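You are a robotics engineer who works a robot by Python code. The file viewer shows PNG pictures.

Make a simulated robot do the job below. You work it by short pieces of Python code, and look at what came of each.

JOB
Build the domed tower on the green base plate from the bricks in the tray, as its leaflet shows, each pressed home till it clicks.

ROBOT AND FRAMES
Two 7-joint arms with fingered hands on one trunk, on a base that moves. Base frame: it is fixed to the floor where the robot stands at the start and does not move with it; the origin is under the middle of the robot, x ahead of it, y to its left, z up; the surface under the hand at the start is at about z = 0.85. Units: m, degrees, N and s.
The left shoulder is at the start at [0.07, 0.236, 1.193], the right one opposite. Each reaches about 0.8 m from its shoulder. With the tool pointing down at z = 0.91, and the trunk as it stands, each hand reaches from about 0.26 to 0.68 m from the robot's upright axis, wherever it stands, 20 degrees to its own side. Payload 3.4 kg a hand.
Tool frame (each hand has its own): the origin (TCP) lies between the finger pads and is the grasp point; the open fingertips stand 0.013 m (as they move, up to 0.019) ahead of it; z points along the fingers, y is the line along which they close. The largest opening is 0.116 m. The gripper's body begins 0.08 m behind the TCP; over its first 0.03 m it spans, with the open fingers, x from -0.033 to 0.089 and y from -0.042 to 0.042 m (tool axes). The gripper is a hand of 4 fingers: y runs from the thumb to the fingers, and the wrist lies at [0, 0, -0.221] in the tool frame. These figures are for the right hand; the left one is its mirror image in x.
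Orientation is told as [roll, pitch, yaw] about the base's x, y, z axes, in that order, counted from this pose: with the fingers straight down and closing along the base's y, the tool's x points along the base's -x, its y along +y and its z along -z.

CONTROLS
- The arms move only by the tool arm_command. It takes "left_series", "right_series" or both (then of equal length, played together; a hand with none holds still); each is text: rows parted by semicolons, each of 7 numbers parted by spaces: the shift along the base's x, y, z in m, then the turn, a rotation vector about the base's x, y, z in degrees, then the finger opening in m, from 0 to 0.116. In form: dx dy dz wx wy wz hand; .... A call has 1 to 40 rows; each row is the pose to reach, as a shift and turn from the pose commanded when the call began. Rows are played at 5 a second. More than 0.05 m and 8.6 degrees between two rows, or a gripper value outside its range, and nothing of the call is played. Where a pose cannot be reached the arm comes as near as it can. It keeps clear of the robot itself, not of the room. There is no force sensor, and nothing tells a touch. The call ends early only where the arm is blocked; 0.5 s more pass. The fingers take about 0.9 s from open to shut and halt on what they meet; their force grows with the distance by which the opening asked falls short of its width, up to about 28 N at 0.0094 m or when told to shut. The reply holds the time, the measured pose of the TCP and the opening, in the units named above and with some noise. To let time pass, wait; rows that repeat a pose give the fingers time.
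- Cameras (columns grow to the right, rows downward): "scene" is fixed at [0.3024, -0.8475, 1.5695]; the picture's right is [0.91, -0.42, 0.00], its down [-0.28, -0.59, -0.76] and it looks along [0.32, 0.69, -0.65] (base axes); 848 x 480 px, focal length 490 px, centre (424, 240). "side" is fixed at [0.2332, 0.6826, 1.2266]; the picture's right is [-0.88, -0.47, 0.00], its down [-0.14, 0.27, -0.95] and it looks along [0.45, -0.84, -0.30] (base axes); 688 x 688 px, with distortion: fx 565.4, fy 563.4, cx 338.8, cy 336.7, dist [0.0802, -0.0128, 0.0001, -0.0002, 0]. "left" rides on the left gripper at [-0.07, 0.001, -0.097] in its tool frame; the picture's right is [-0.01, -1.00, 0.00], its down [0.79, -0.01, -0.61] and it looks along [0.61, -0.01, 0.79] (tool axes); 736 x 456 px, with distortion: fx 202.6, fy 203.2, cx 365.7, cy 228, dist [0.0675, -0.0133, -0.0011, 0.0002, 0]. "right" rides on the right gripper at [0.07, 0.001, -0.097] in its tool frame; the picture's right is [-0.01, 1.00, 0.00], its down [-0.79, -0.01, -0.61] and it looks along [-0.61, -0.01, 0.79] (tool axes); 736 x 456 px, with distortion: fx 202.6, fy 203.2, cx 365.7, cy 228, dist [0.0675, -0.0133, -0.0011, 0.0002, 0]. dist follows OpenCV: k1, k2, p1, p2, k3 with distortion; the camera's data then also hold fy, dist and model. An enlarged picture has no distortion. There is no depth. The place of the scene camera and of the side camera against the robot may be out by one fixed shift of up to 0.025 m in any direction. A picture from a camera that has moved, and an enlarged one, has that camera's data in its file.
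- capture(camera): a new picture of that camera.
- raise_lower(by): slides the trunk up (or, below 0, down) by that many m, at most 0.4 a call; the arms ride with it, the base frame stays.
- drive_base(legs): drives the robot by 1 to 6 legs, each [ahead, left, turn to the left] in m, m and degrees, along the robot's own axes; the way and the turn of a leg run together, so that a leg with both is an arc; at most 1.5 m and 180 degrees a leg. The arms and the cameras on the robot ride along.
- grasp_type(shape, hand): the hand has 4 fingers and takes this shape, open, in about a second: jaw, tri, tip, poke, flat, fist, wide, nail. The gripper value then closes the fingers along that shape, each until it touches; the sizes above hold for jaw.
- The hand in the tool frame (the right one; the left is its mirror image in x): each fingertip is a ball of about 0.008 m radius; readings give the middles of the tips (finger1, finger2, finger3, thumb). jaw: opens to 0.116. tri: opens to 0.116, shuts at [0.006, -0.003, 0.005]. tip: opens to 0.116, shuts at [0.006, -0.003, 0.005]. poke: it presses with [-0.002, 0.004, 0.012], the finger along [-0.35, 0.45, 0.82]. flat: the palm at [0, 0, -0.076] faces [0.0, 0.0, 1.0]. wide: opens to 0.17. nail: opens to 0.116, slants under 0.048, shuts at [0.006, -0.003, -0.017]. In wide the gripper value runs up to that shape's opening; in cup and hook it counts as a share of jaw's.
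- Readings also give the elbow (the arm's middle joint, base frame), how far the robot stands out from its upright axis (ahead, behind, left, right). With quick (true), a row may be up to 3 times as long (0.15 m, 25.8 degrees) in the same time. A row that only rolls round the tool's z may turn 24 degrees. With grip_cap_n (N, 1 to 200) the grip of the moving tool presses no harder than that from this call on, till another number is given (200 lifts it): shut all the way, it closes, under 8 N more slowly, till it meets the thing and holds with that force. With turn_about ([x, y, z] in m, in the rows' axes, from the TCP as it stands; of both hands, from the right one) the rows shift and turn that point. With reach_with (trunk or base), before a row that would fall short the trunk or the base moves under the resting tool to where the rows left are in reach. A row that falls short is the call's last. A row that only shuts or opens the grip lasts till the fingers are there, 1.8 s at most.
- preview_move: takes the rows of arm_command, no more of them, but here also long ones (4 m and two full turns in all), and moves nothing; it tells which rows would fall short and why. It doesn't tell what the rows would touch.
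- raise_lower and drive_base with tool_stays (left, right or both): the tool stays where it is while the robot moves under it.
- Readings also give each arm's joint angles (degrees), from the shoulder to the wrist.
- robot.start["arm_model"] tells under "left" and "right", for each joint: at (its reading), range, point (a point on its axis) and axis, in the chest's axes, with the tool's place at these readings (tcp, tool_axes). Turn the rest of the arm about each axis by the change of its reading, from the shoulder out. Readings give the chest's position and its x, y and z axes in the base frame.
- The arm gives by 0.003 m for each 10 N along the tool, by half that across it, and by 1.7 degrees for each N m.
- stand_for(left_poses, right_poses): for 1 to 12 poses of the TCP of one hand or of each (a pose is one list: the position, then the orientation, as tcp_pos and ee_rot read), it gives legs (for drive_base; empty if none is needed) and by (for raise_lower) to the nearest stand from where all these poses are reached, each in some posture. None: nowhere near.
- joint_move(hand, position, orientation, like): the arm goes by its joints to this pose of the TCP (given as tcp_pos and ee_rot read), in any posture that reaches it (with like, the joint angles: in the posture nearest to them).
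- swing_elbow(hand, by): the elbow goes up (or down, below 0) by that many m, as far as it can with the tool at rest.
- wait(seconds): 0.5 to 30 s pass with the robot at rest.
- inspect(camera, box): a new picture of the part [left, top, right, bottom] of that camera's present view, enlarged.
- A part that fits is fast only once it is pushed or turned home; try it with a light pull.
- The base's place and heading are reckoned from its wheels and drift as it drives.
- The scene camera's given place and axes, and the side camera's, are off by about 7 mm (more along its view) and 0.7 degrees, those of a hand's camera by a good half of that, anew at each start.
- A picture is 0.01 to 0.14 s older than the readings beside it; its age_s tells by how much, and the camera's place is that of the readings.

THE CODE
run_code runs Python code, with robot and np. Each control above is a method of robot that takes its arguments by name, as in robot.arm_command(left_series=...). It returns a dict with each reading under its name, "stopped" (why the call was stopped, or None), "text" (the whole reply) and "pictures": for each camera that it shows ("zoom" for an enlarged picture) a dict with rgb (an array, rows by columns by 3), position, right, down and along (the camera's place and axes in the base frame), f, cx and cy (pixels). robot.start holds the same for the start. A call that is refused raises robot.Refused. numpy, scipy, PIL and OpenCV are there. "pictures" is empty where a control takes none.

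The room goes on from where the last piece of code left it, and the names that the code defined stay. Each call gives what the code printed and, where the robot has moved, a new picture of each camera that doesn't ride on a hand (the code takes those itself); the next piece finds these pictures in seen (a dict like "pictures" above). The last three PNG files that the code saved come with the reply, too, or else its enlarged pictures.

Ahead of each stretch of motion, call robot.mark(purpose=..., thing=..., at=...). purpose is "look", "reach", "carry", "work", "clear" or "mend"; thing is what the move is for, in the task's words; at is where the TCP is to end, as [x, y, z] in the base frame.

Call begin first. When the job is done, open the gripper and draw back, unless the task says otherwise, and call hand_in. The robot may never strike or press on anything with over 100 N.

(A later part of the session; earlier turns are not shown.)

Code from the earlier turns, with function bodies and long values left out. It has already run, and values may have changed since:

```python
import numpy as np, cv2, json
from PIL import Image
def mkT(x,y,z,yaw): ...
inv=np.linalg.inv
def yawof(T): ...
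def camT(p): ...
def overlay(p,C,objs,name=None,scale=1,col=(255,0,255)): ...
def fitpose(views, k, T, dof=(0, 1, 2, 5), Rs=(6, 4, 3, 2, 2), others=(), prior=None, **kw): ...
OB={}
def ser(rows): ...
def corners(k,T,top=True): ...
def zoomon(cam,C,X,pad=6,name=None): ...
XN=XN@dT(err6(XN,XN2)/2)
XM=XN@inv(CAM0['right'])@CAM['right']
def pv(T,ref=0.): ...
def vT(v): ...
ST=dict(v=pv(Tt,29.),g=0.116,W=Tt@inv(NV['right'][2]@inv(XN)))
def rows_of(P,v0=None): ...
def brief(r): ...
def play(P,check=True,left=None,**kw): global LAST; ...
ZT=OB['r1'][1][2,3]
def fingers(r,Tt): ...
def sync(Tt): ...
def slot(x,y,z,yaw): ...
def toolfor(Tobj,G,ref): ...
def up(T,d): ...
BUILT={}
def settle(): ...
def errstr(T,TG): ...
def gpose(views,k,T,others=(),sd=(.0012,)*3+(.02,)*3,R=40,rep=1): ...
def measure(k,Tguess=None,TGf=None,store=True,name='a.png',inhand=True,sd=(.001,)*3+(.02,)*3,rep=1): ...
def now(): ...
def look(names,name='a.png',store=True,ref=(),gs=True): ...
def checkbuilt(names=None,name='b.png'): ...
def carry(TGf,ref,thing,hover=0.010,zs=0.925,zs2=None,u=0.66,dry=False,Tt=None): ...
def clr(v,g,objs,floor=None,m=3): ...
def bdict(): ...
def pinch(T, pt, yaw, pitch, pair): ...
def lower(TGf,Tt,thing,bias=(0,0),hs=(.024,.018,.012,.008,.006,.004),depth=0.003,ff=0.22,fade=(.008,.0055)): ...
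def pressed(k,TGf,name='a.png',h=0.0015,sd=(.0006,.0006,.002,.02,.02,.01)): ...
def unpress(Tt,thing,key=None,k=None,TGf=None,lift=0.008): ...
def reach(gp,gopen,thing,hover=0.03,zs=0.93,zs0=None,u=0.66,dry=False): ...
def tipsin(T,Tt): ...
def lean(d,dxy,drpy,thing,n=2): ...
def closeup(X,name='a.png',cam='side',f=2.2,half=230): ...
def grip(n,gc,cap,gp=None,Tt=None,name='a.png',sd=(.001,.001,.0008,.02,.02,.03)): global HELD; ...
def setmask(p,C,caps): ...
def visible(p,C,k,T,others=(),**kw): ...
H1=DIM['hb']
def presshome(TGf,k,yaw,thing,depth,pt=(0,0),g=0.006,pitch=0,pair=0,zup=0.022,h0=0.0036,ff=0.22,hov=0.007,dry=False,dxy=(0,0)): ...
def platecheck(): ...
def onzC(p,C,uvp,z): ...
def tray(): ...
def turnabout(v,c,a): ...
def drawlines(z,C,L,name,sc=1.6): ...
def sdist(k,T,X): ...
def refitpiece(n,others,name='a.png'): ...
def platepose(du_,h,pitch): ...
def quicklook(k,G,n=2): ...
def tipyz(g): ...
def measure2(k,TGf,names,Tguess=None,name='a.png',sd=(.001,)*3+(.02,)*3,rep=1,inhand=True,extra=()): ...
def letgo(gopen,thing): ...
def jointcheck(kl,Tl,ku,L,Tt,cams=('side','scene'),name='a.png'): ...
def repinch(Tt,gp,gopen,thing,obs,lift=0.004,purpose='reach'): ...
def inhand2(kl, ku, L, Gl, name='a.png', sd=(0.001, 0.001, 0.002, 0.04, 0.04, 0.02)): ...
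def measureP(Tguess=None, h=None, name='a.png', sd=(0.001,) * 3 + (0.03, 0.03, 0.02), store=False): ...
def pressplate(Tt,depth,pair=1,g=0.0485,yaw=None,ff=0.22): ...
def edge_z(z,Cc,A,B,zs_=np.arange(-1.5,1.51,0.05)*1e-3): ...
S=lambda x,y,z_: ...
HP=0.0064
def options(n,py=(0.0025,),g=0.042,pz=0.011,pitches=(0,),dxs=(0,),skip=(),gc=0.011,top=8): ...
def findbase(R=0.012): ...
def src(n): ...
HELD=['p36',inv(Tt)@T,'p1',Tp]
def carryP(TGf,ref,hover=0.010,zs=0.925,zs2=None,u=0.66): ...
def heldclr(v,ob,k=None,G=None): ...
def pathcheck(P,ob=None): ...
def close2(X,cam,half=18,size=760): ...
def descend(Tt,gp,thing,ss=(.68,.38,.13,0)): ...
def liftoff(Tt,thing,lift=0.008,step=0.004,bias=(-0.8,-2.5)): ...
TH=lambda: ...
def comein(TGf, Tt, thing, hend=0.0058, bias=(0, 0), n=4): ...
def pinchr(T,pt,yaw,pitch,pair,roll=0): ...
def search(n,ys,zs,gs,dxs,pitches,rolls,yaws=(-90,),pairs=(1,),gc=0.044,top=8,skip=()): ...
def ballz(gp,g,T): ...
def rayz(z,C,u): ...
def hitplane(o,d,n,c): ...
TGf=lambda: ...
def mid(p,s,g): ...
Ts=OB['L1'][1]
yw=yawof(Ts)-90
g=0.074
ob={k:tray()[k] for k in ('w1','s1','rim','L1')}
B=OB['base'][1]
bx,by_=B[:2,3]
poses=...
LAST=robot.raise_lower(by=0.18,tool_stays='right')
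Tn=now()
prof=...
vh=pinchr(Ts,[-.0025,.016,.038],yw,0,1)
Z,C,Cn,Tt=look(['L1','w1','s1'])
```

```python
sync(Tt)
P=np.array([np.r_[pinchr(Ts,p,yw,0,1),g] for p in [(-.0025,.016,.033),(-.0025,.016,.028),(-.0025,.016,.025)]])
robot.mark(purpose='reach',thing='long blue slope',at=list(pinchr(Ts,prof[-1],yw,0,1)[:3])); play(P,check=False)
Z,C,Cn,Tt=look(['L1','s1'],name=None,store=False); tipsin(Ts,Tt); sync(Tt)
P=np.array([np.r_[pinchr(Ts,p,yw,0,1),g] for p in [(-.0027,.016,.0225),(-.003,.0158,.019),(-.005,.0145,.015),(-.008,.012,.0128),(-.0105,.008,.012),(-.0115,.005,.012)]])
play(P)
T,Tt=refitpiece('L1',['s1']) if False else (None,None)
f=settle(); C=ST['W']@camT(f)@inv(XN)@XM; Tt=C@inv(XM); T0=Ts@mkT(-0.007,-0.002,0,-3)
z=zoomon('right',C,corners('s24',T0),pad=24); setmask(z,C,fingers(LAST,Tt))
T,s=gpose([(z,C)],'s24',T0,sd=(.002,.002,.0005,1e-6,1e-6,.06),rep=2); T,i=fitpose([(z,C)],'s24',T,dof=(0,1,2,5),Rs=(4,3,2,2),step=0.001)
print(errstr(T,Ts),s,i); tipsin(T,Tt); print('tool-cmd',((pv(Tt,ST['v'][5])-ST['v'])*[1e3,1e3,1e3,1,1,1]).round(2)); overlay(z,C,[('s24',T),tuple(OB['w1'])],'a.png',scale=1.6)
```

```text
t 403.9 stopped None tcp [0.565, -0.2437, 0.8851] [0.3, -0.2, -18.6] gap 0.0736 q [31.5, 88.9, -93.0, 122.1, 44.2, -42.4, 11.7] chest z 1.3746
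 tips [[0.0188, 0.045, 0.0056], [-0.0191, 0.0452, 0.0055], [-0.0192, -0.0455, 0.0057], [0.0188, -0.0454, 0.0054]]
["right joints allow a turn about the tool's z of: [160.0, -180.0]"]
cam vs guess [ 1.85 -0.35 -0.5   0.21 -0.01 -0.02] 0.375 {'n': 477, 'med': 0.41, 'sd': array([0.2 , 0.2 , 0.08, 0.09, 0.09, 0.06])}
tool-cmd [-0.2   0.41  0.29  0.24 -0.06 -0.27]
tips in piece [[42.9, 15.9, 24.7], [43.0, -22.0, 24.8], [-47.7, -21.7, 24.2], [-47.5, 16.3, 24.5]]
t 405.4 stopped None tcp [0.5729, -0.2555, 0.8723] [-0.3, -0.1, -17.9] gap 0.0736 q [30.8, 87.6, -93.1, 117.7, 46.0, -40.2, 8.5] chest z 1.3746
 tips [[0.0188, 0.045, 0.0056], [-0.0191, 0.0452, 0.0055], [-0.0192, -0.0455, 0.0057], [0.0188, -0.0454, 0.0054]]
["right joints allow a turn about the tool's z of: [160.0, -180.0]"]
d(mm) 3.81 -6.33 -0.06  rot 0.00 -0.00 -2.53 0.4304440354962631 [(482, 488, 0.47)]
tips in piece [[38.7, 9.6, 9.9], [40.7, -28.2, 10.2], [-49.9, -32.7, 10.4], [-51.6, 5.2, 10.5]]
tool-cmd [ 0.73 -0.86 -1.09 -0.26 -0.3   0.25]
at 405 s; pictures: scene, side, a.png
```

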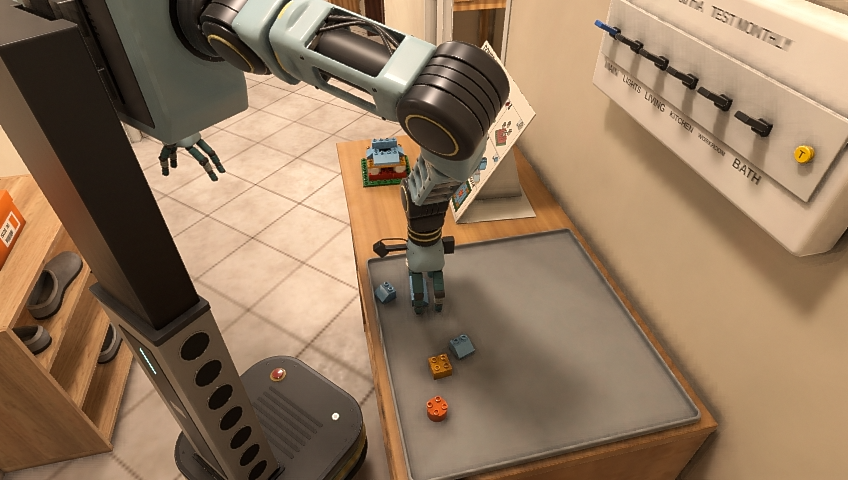

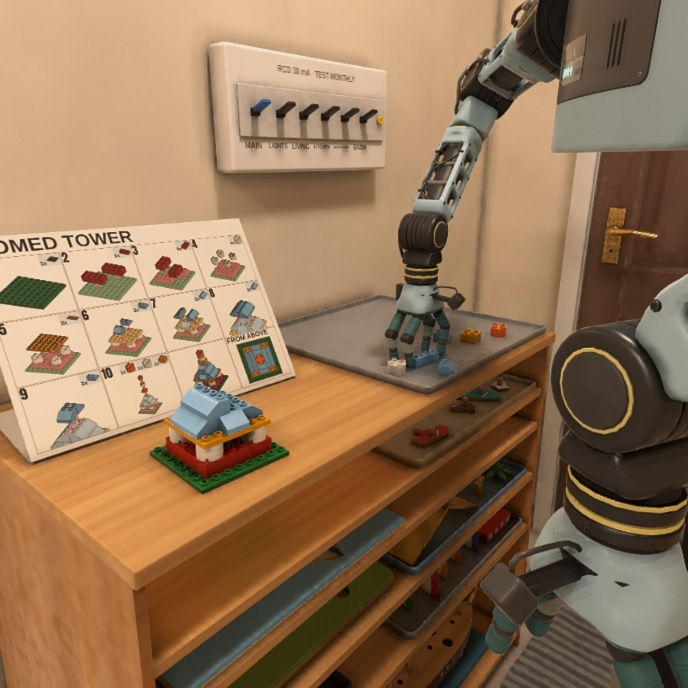

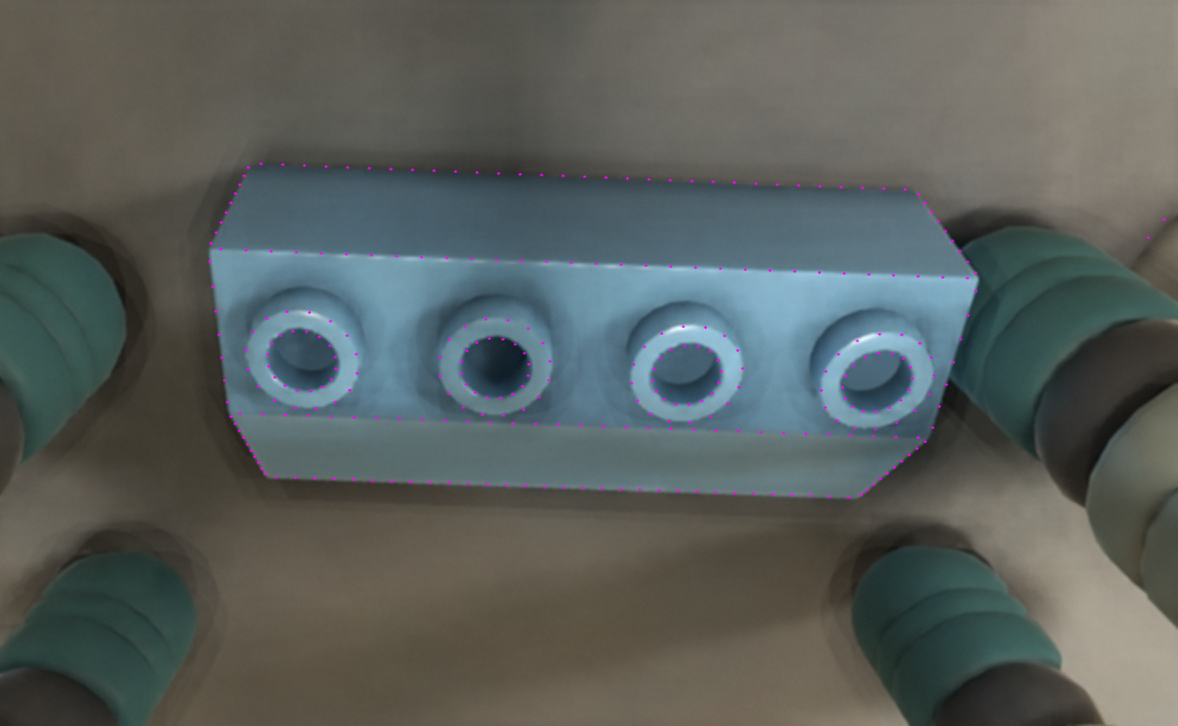

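```python
OB['L1'][1]=mkT(T[0,3],T[1,3],ZT,yawof(T)); sync(Tt)
gp=pinchr(OB['L1'][1],[-.0045,.005,.0112],yawof(OB['L1'][1])-90,0,1); print(clr(gp,g,tray(),floor=ZT),((gp-ST['v'])*[1e3,1e3,1e3,1,1,1]).round(1))
play([np.r_[gp,g]]*2,check=False)
OB['L1'][1]=OB['L1'][1]@mkT(-.0045,0,0,0)
T,Tt=grip('L1',0.052,4,sd=(.0015,.001,.0008,.02,.02,.04))
TGf=lambda:slot(0,-16,3*H1+HP,0); TH=lambda:slot(0,-21,3*H1+HP,0)
vs=toolfor(up(TGf(),0.0036),HELD[1],-107); print(vs,[clr(vs,gg,bdict(),m=2) for gg in (0.044,0.06,0.074)])
P=carryP(TH,-107,hover=0.012,zs=0.925,zs2=0.975,u=0.62); pathcheck(P)
print(robot.preview_move(right_series=ser(rows_of(P)))['text'])
```

```text
[(0.8, 'L1'), (2.6, 'w1'), (3.0, 'floor')] [ 2.8 -0.2  0.3  0.3  0.3 -2.8]
t 406.0 stopped None tcp [0.5753, -0.2567, 0.8719] [0.3, -0.3, -20.8] gap 0.0736 q [30.8, 87.9, -92.9, 117.4, 46.6, -39.5, 10.5] chest z 1.3746
 tips [[0.0188, 0.045, 0.0056], [-0.0191, 0.0452, 0.0055], [-0.0192, -0.0455, 0.0057], [0.0188, -0.0454, 0.0054]]
["right joints allow a turn about the tool's z of: [160.0, -180.0]"]
t 407.3 stopped None tcp [0.5752, -0.2565, 0.8719] [0.3, -0.3, -20.9] gap 0.0547 q [30.8, 87.9, -92.9, 117.5, 46.6, -39.5, 10.6] chest z 1.3746
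 tips [[0.0184, 0.038, 0.0048], [-0.0192, 0.031, 0.0034], [-0.0196, -0.0297, 0.003], [0.0187, -0.0373, 0.0043]]
["right joints allow a turn about the tool's z of: [160.0, -180.0]"]
moved d(mm) -0.93 1.00 1.07  rot -0.22 -0.28 0.00 0.427 [(462, 476, 0.22)]
in hand [0.0143 0.0012 0.0162 | 179.91 -0.49 89.95] tool-cmd [-0.79 -0.12  1.27  0.29 -0.2  -0.05]
[[36.7, 4.0, 11.7], [29.6, -33.6, 13.0], [-31.1, -33.9, 12.8], [-38.6, 4.4, 11.5]]
[   0.6585    0.1613    0.9404    0.4916    0.0928 -107.3337] [[(2.9, 'S2'), (3.0, 'S1')], [(4.7, 'LC'), (5.9, 'S2')], [(8.7, 'LC'), (10.9, 'S2')]]
0 [  0.571  -0.255   0.884   0.      0.    -20.668   0.052] (25.7, 'w1') (15.3, 'w1')
1 [  0.571  -0.255   0.909   0.      0.    -20.704   0.052] (27.3, 'w1') (27.1, 'w1')
2 [  0.577  -0.232   0.931   0.028   0.005 -25.658   0.052] (35.6, 'w1') (38.4, 'w1')
3 [  0.586  -0.196   0.94    0.072   0.014 -33.336   0.052] (44.9, 'w1') (48.9, 'w1')
4 [  0.596  -0.16    0.949   0.115   0.022 -41.013   0.052] (54.3, 'w1') (57.2, 'w1')
5 [  0.605  -0.124   0.958   0.159   0.03  -48.691   0.052] (66.2, 'w1') (65.3, 'w1')
6 [  0.614  -0.087   0.965   0.202   0.038 -56.368   0.052] (88.1, 'rim') (82.2, 'w1')
7 [  0.622  -0.051   0.97    0.246   0.046 -64.046   0.052] (112.5, 'rim') (103.0, 'rim')
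8 [  0.629  -0.014   0.973   0.29    0.055 -71.724   0.052] (103.9, 'LA') (109.2, 'LA')
9 [  0.635   0.022   0.975   0.333   0.063 -79.401   0.052] (75.7, 'LA') (82.0, 'LA')
10 [  0.641   0.059   0.975   0.377   0.071 -87.079   0.052] (53.6, 'LA') (60.2, 'LA')
11 [  0.647   0.096   0.975   0.42    0.079 -94.757   0.052] (36.3, 'LA') (43.2, 'LA')
12 [   0.652    0.127    0.975    0.457    0.086 -101.155    0.052] (25.3, 'LC') (32.9, 'LC')
13 [   0.656    0.15     0.973    0.484    0.091 -105.953    0.052] (10.0, 'LC') (18.0, 'LC')
14 [   0.657    0.157    0.958    0.492    0.093 -107.334    0.052] (5.3, 'LC') (10.3, 'LC')
15 [   0.657    0.157    0.949    0.492    0.093 -107.334    0.052] (5.3, 'LC') (9.3, 'LC')
every row is in reach
right fingertips at the last pose, as now bent (base frame): [[0.705, 0.162, 0.945], [0.686, 0.128, 0.946], [0.628, 0.146, 0.945], [0.633, 0.185, 0.945]]
at 407 s; pictures: scene, side, a.png
```

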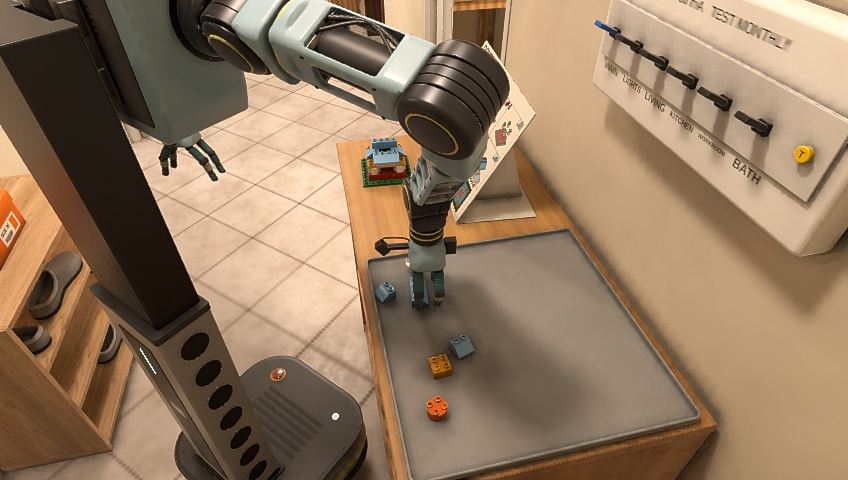

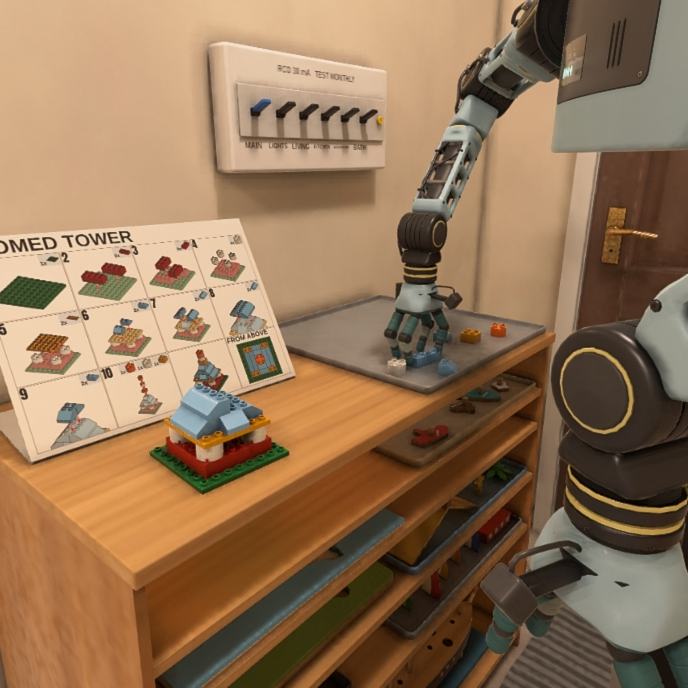

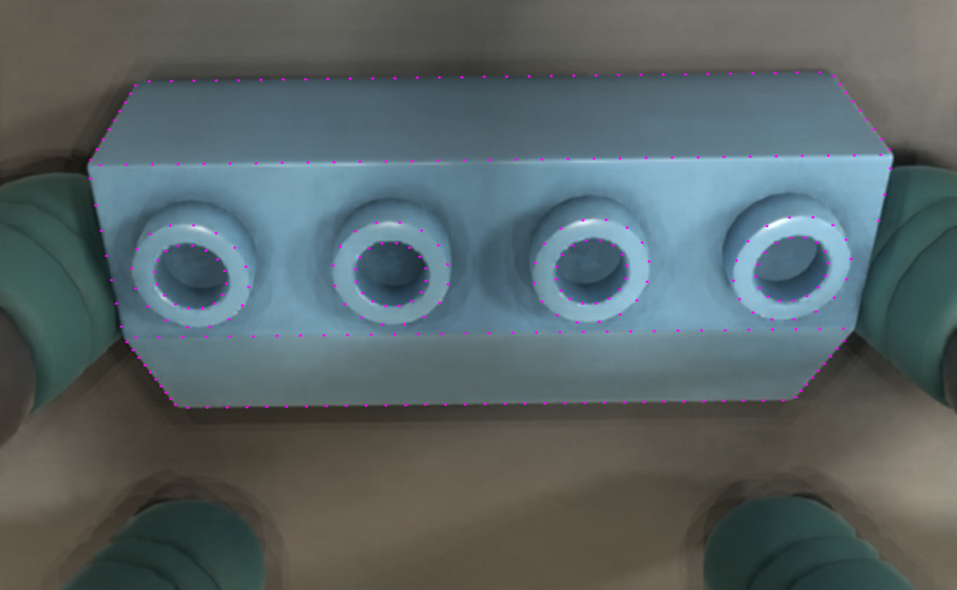

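```python
TH=lambda:slot(0,-22,3*H1+HP,0)
carry(TH,-107,'long blue slope',hover=0.012,zs=0.925,zs2=0.972,u=0.62)
platecheck()
T,Tt=measure('s24',TGf=TGf)
```

```text
rows 16 to [   0.6567    0.1556    0.9488    0.4916    0.0928 -107.3337]
t 411.9 stopped None tcp [0.6633, 0.156, 0.9495] [0.9, -0.2, -107.6] gap 0.054 q [55.0, 17.3, -75.8, 73.1, 56.5, -83.0, 100.2] chest z 1.3739
 tips [[0.0184, 0.038, 0.0048], [-0.0189, 0.0302, 0.004], [-0.0191, -0.0285, 0.0037], [0.0194, -0.0373, 0.0047]]
["right joints allow a turn about the tool's z of: [100.0, -270.0]"]
plate d(mm) 0.02 -0.02 -0.04  rot -0.00 0.00 -0.00 [(775, 780, 0.13)]
plate d(mm) -0.06 0.03 0.00  rot 0.00 0.00 -0.00 [(497, 501, 0.13)]
cam vs guess [ 0.68 -1.34 -0.02  0.07 -0.06  0.01] 0.355 {'n': 1361, 'med': 0.52, 'sd': array([0.08, 0.06, 0.08, 0.03, 0.04, 0.03])}
OFFSET  : d(mm) 0.58 -3.58 11.49  rot 0.08 -0.81 -0.18 0.364 [(470, 475, 0.46), (301, 303, 0.43)]
tool-cmd [ 0.65  2.21 -0.19  0.41 -0.15 -0.19]
in hand [0.0145 0.0017 0.0165 | -179.86 -0.08 89.94]
at 412 s; pictures: scene, side, a.png
```

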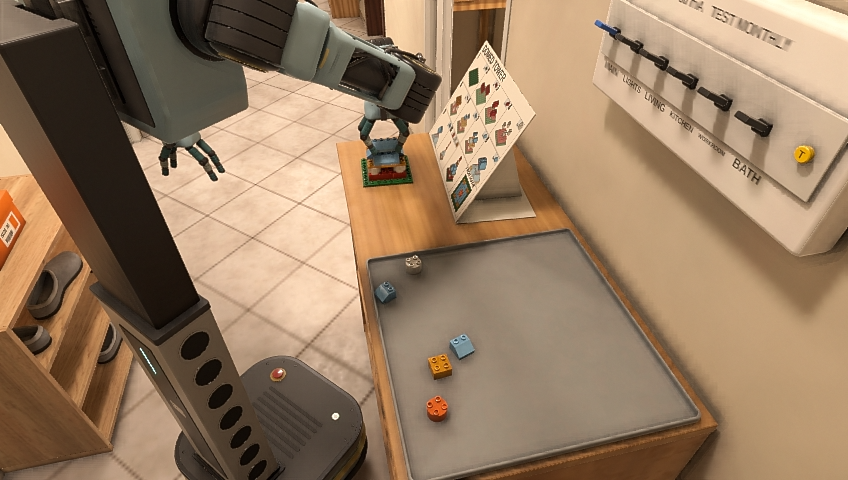

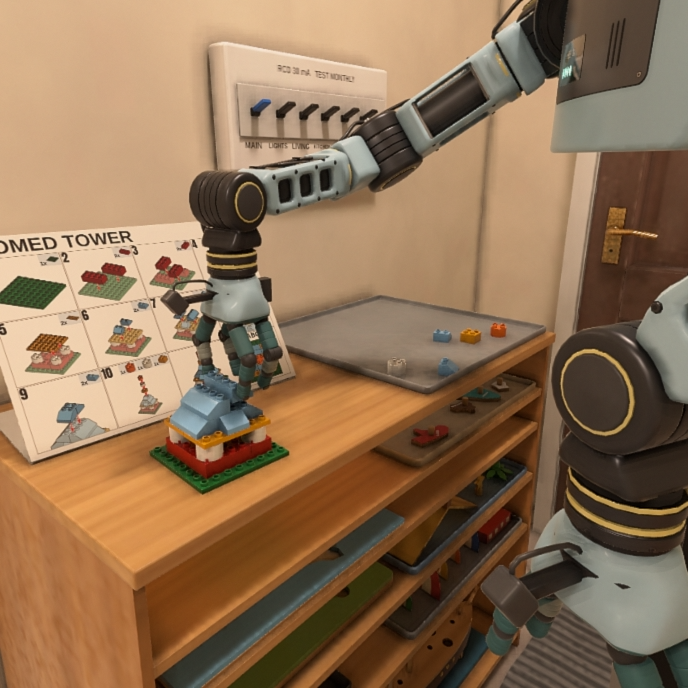

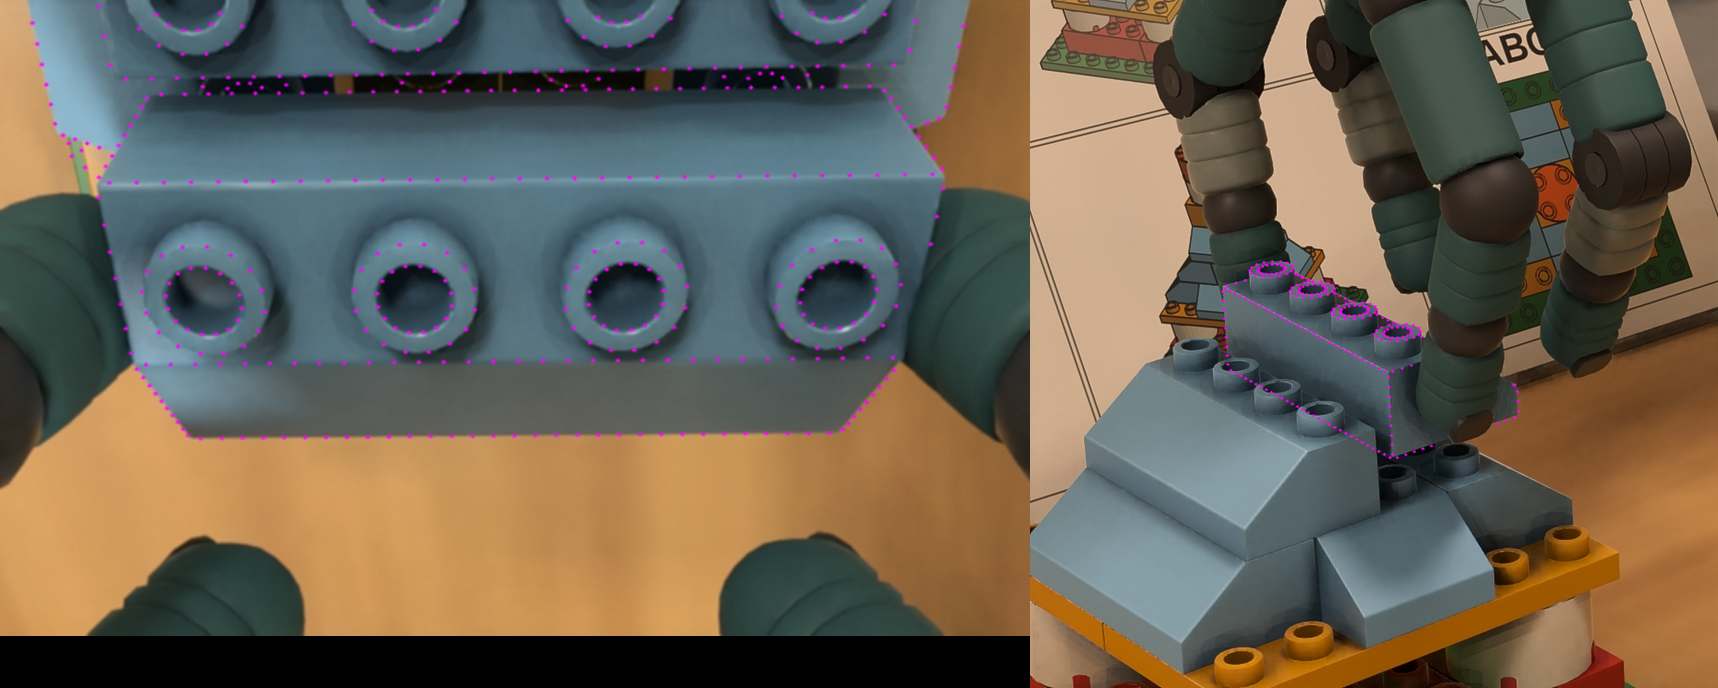

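```python
def seat(k,thing,gopen,bias=(0,0),hend=0.0058,sd=(.001,)*3+(.02,)*3,rep=1):
    global T,Tt
    comein(TGf,Tt,thing,hend=hend,bias=bias)
    T,Tt=measure(k,TGf=TGf,name=None)
    e=inv(TGf())@T; assert np.abs(e[:2,3]).max()<0.0016
    lower(TGf,Tt,thing,hs=(.0055,.005,.004),depth=0.001)
    platecheck(); T,Tt=measure(k,TGf=TGf,name='b.png')
    e=inv(TGf())@T; assert np.abs(e[:2,3]).max()<0.0011 and e[2,3]<0.0047
    letgo(gopen,thing); platecheck()
    T,Tt=measure(k,Tguess=up(TGf(),0.0036),TGf=TGf,store=False,inhand=False,sd=sd,rep=rep); sync(Tt); tipsin(T,Tt)
seat('s24','long blue slope',0.074,bias=(0,-0.3))
```

```text
t 413.1 stopped None tcp [0.6627, 0.1585, 0.9444] [-0.1, -0.1, -107.6] gap 0.054 q [54.7, 16.3, -75.5, 70.9, 56.9, -82.2, 99.0] chest z 1.3739
 tips [[0.0184, 0.038, 0.0048], [-0.0189, 0.0302, 0.004], [-0.0191, -0.0285, 0.0037], [0.0194, -0.0373, 0.0047]]
["right joints allow a turn about the tool's z of: [100.0, -270.0]"]
plate d(mm) -0.06 0.03 0.00  rot 0.00 0.00 -0.00 [(497, 501, 0.13)]
cam vs guess [ 0.16 -1.38 -0.89  0.11  0.04  0.05] 0.316 {'n': 1478, 'med': 0.55, 'sd': array([0.08, 0.05, 0.08, 0.03, 0.04, 0.02])}
OFFSET  : d(mm) -0.38 -0.98 5.90  rot 0.11 0.10 -0.22 0.368 [(381, 392, 0.31), (287, 289, 0.41)]
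tool-cmd [-0.57 -0.57  0.11 -0.06  0.09 -0.19]
in hand [0.0145 0.0017 0.0165 | -179.84 -0.12 89.97]
t 414.6 stopped None tcp [0.663, 0.1582, 0.9412] [0.0, -0.3, -107.2] gap 0.0539 q [54.6, 15.8, -75.6, 69.9, 56.9, -81.8, 98.1] chest z 1.3739
 tips [[0.0184, 0.038, 0.0048], [-0.0189, 0.0302, 0.004], [-0.0191, -0.0285, 0.0037], [0.0194, -0.0373, 0.0047]]
["right joints allow a turn about the tool's z of: [100.0, -270.0]"]
plate d(mm) -0.24 0.15 -0.04  rot 0.00 0.00 0.07 [(775, 781, 0.14)]
plate d(mm) -0.05 0.02 0.00  rot 0.00 0.00 -0.00 [(497, 501, 0.14)]
cam vs guess [ 1.68 -0.78  0.33  0.02  0.08 -0.04] 0.326 {'n': 1514, 'med': 0.57, 'sd': array([0.07, 0.04, 0.06, 0.02, 0.04, 0.02])}
OFFSET  : d(mm) 0.04 -0.13 3.58  rot -1.28 0.06 0.05 0.402 [(379, 381, 0.4), (305, 305, 0.38)]
tool-cmd [-0.17  0.38  0.59 -0.04  0.02  0.31]
in hand [0.0141 0.0017 0.0165 | 178.87 -0.14 90.17]
t 415.8 stopped None tcp [0.6626, 0.158, 0.9407] [0.1, -0.3, -107.1] gap 0.0745 q [54.6, 15.8, -75.6, 69.9, 56.8, -81.8, 98.1] chest z 1.3738
 tips [[0.0193, 0.0455, 0.005], [-0.0183, 0.0438, 0.004], [-0.0194, -0.0435, 0.0048], [0.0197, -0.0453, 0.0054]]
["right joints allow a turn about the tool's z of: [100.0, -270.0]"]
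plate d(mm) -0.01 -0.00 -0.03  rot 0.00 0.00 -0.00 [(774, 780, 0.14)]
plate d(mm) -0.04 0.02 0.00  rot 0.00 0.00 -0.00 [(496, 501, 0.14)]
cam vs guess [-0.97  1.15 -0.03  0.01  0.01 -0.08] 0.353 {'n': 1604, 'med': 0.56, 'sd': array([0.06, 0.04, 0.07, 0.03, 0.03, 0.02])}
OFFSET  : d(mm) -0.00 -0.12 3.55  rot -0.87 -0.02 -0.02 0.403 [(392, 395, 0.36), (304, 307, 0.38)]
tool-cmd [-0.59  0.05  0.05 -0.08 -0.05  0.29]
tips in piece [[43.5, 4.8, 11.0], [42.0, -32.8, 11.6], [-45.3, -34.2, 10.8], [-47.3, 4.9, 10.6]]
at 416 s; pictures: scene, side, b.png, a.png
```

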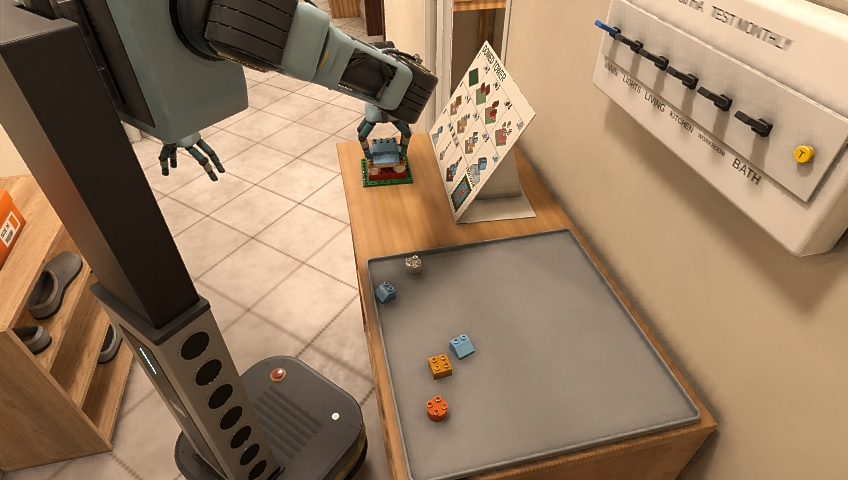

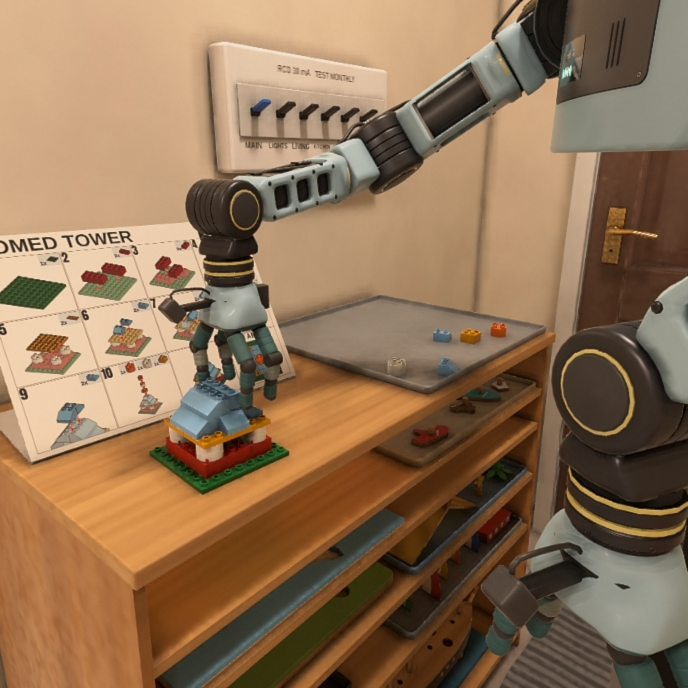

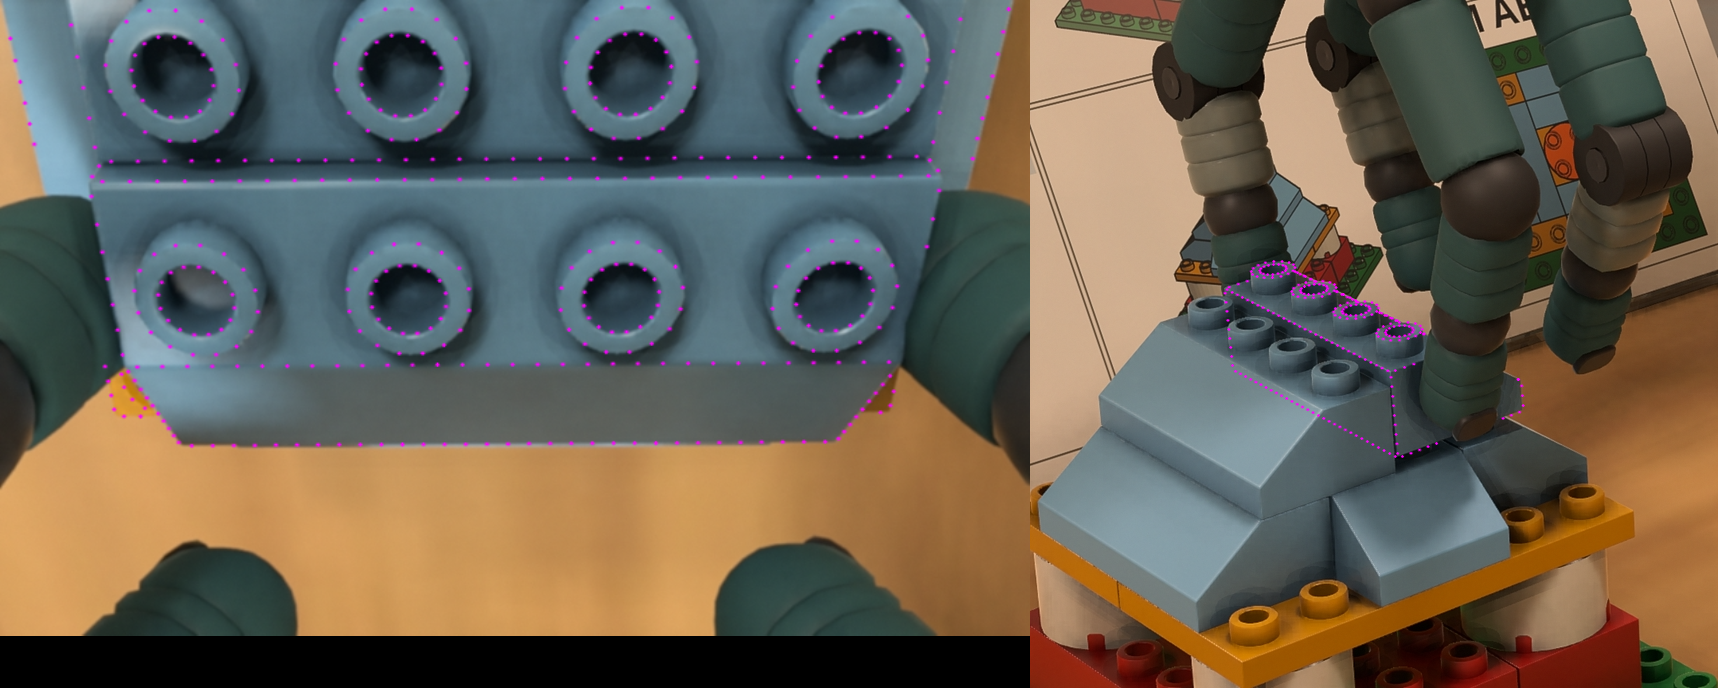

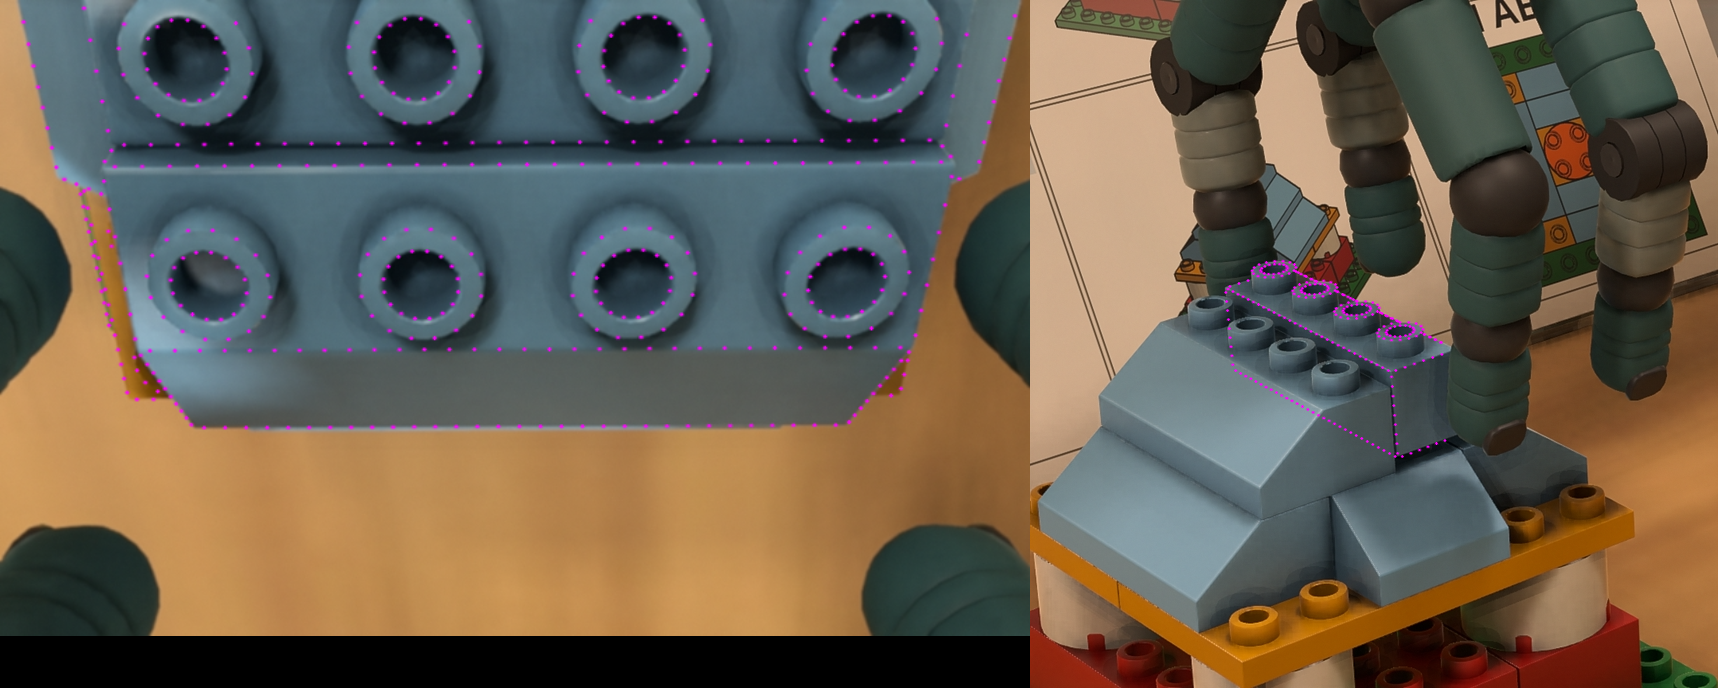

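```python
presshome(TGf,'s24',yawof(TGf())-90,'long blue slope',0.025,pt=(0,0.004),g=0.016,pitch=0,pair=1,zup=0.025,h0=0.0035,dxy=(-1,-2),cap=12)
platecheck()
T,Tt=pressed('s24',TGf,h=0.0003,name='b.png',sd=(.0003,.0003,.001,.01,.01,.004))
a=close2(slot(-32,-16,3*H1+HP+.004,0)[:3,3],'side',150); b=close2(slot(0,-32,3*H1+HP,0)[:3,3],'scene',130)
Image.fromarray(np.concatenate([a,b],1)).save('a.png')
```

```text
way (5.1, 'it') others when home [(7.7, 'LC'), (16.0, 'S1')]
t 421.2 stopped None tcp [0.6659, 0.1584, 0.9516] [-0.2, 1.2, -107.4] gap 0.0185 q [55.5, 16.7, -75.4, 70.3, 58.1, -81.0, 97.8] chest z 1.3731
 tips [[0.0189, 0.0131, 0.0022], [-0.0194, 0.0081, 0.0013], [-0.0195, -0.0082, 0.0023], [0.0179, -0.0136, 0.0022]]
["right joints allow a turn about the tool's z of: [80.0, -270.0]"]
plate d(mm) 0.07 0.03 -0.07  rot 0.00 -0.00 0.01 [(775, 781, 0.13)]
plate d(mm) -0.11 0.06 0.00  rot 0.00 0.00 -0.01 [(497, 501, 0.14)]
cam vs guess [ 1.01  0.26  0.34  0.09 -0.01 -0.03] 0.404 {'n': 1504, 'med': 0.55, 'sd': array([0.07, 0.05, 0.06, 0.02, 0.03, 0.02])}
OFFSET  : d(mm) 0.08 -0.23 -0.00  rot -0.65 0.07 -0.06 0.372 [(159, 167, 0.33), (186, 186, 0.43)]
tool-cmd [-3.26  0.27 14.73 -0.18  1.36 -0.02]
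in hand [0.0134 0.0002 0.0299 | 177.99 0.12 90.04]
[[13.0, 4.6, 27.8], [8.0, -33.7, 27.4], [-8.3, -33.8, 26.4], [-13.7, 3.6, 27.8]]
at 421 s; pictures: scene, side, b.png, a.png
```

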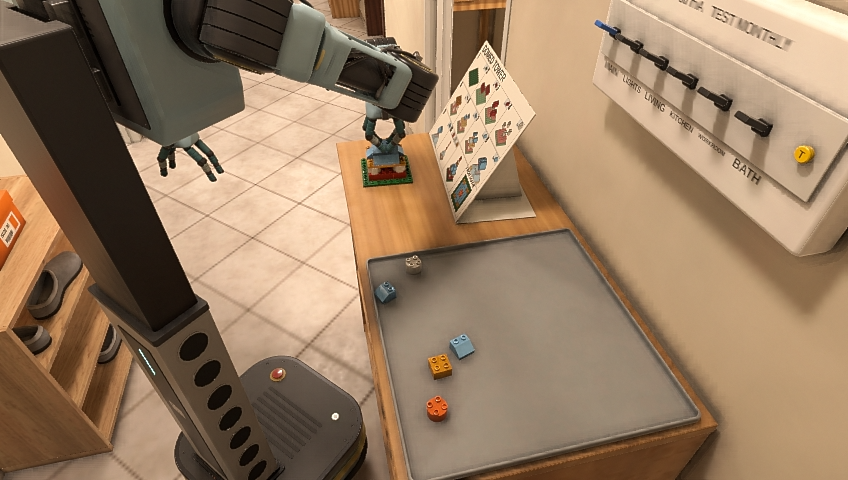

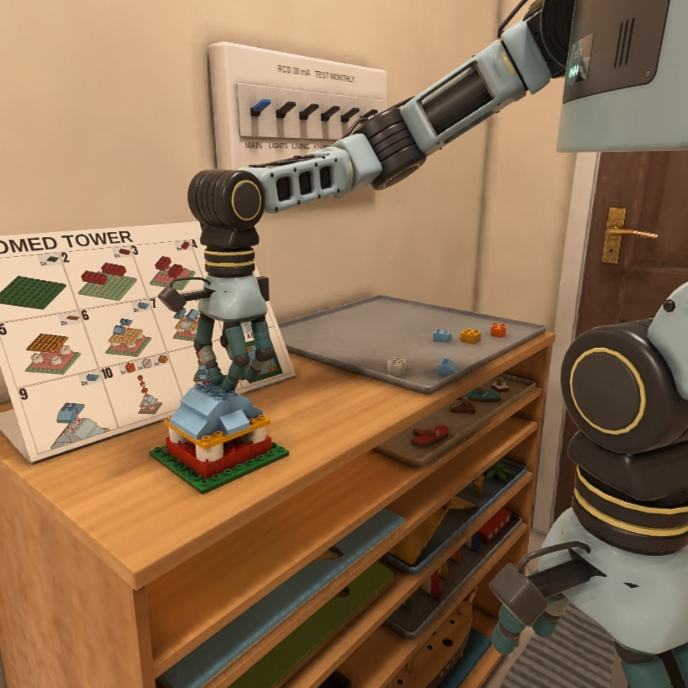

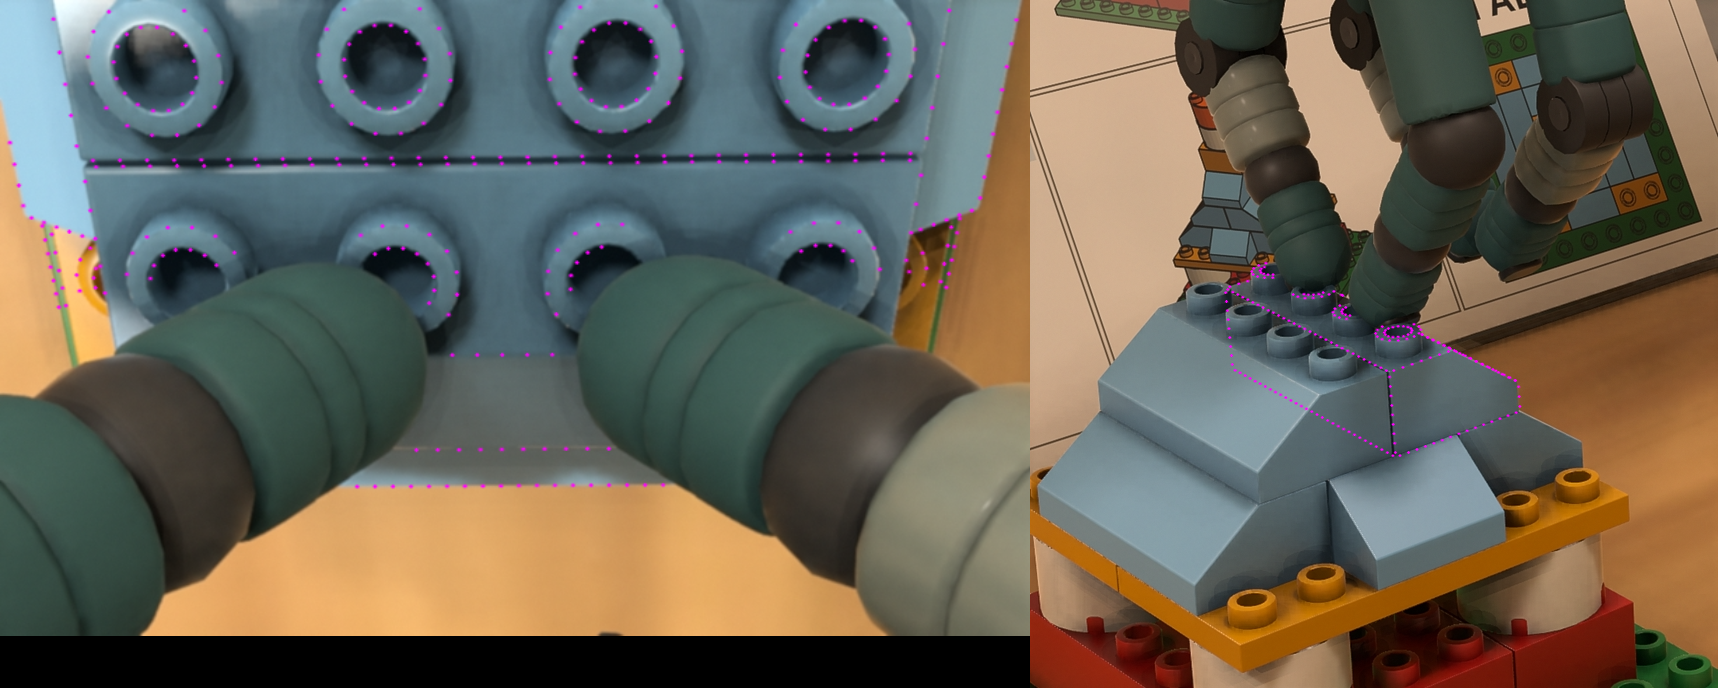

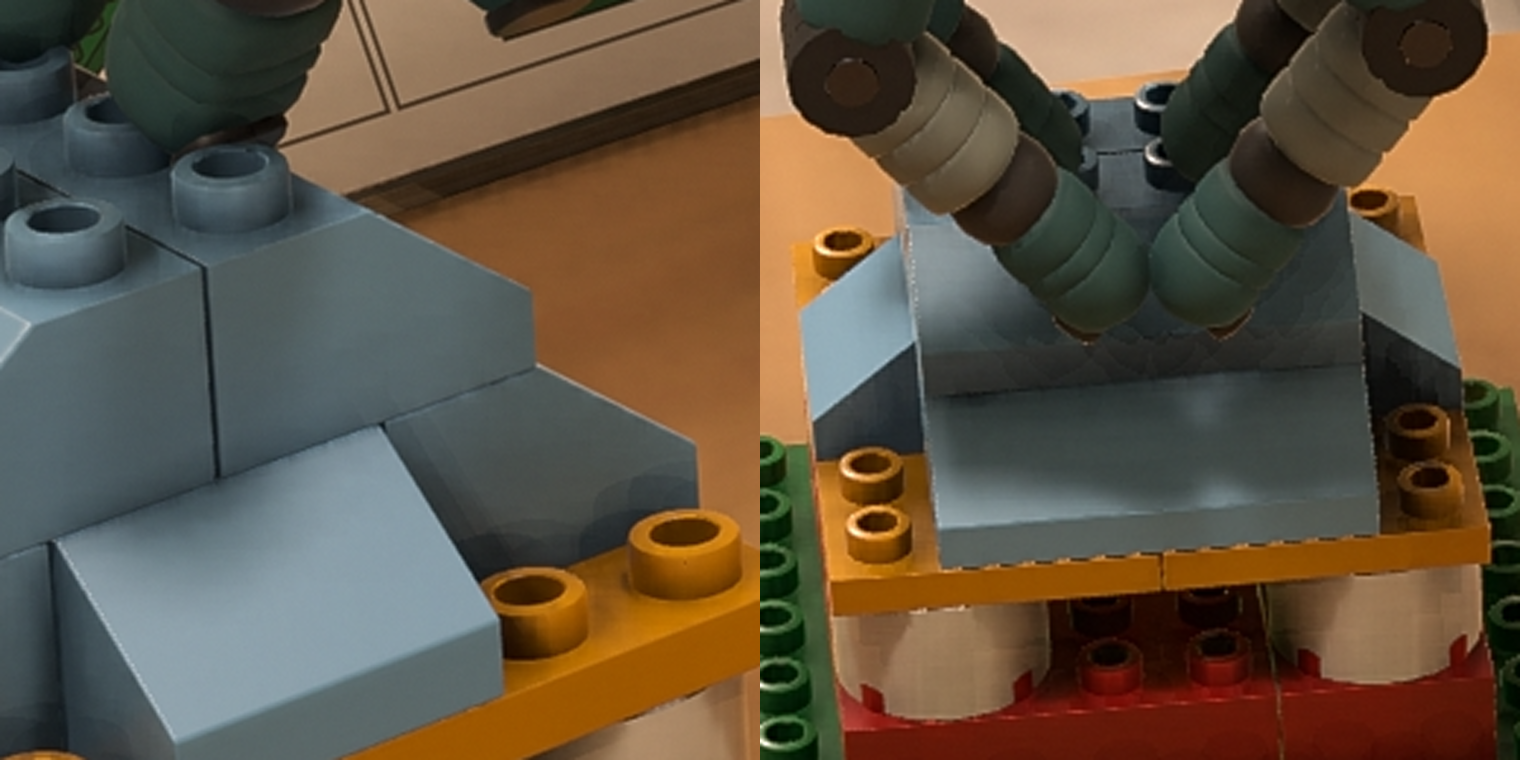

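```python
def liftoff(Tt,thing,lift=0.008,step=0.004,bias=(-0.3,-1.5)):
    vn=pv(Tt,ST['v'][5]); vn[3:]=ST['v'][3:]; va=ST['v'].copy(); g=ST['g']; vn[:3]+=OB['base'][1][:3,:3]@np.r_[np.array(bias)*1e-3,0]
    n=max(1,int(np.ceil((vn[2]-va[2])/step)))
    P=np.array([np.r_[va+(vn-va)*s,g] for s in np.arange(1,n+1)/n]+[np.r_[vn+[0,0,h,0,0,0],g] for h in (.002,.0045,lift)])
    robot.mark(purpose='clear',thing=thing,at=list(P[-1,:3])); play(P,check=False); ST['pre']=None
BUILT['LD']=('s24',inv(OB['base'][1])@TGf())
liftoff(Tt,'long blue slope',lift=0.010)
checkbuilt(['LC','LD'],name=None); sync(now())
gp=pinch(OB['s1'][1],[0,0.003,0.011],yawof(OB['s1'][1])+90,-10,1); print(gp)
print([clr(gp+[0,0,h,0,0,0],0.043,tray(),floor=ZT) for h in (0,.01)], clr(gp,0.011,{k:v for k,v in tray().items() if k!='s1'},floor=ZT))
reach(gp,0.043,'small blue slope',hover=0.026,zs=0.93,zs0=0.978,u=0.60,dry=True)
```

```text
t 423.3 stopped None tcp [0.6653, 0.1581, 0.9617] [0.0, -0.2, -107.7] gap 0.0146 q [56.1, 17.4, -75.0, 73.3, 58.1, -84.2, 99.6] chest z 1.3736
 tips [[0.0185, 0.0154, 0.0049], [-0.0195, 0.0148, 0.0045], [-0.0189, -0.0156, 0.0054], [0.0179, -0.0158, 0.0049]]
["right joints allow a turn about the tool's z of: [100.0, -270.0]"]
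plate d(mm) -0.03 0.07 -0.02  rot -0.00 -0.00 0.00 [(776, 781, 0.14)]
LC height error mm 0.02 0.38 [(381, 383, 0.52)]
LD height error mm -0.01 0.39 [(285, 290, 0.5)]
[  0.5178  -0.2194   0.8745   0.     -10.       8.0888]
[[(1.6, 'floor'), (5.5, 'rim'), (5.8, 's1')], [(5.9, 's1'), (10.1, 'rim'), (11.6, 'floor')]] [(1.2, 'floor'), (10.3, 'rim'), (24.9, 'w1')]
rows 19 clear (14.1, 's1')
every row is in reach
right fingertips at the last pose, as now bent (base frame): [[0.504, -0.209, 0.892], [0.541, -0.205, 0.899], [0.546, -0.236, 0.899], [0.51, -0.241, 0.893]]
at 423 s; pictures: scene, side, 2004_zoom.png, 2005_zoom.png, 2006_zoom.png
```

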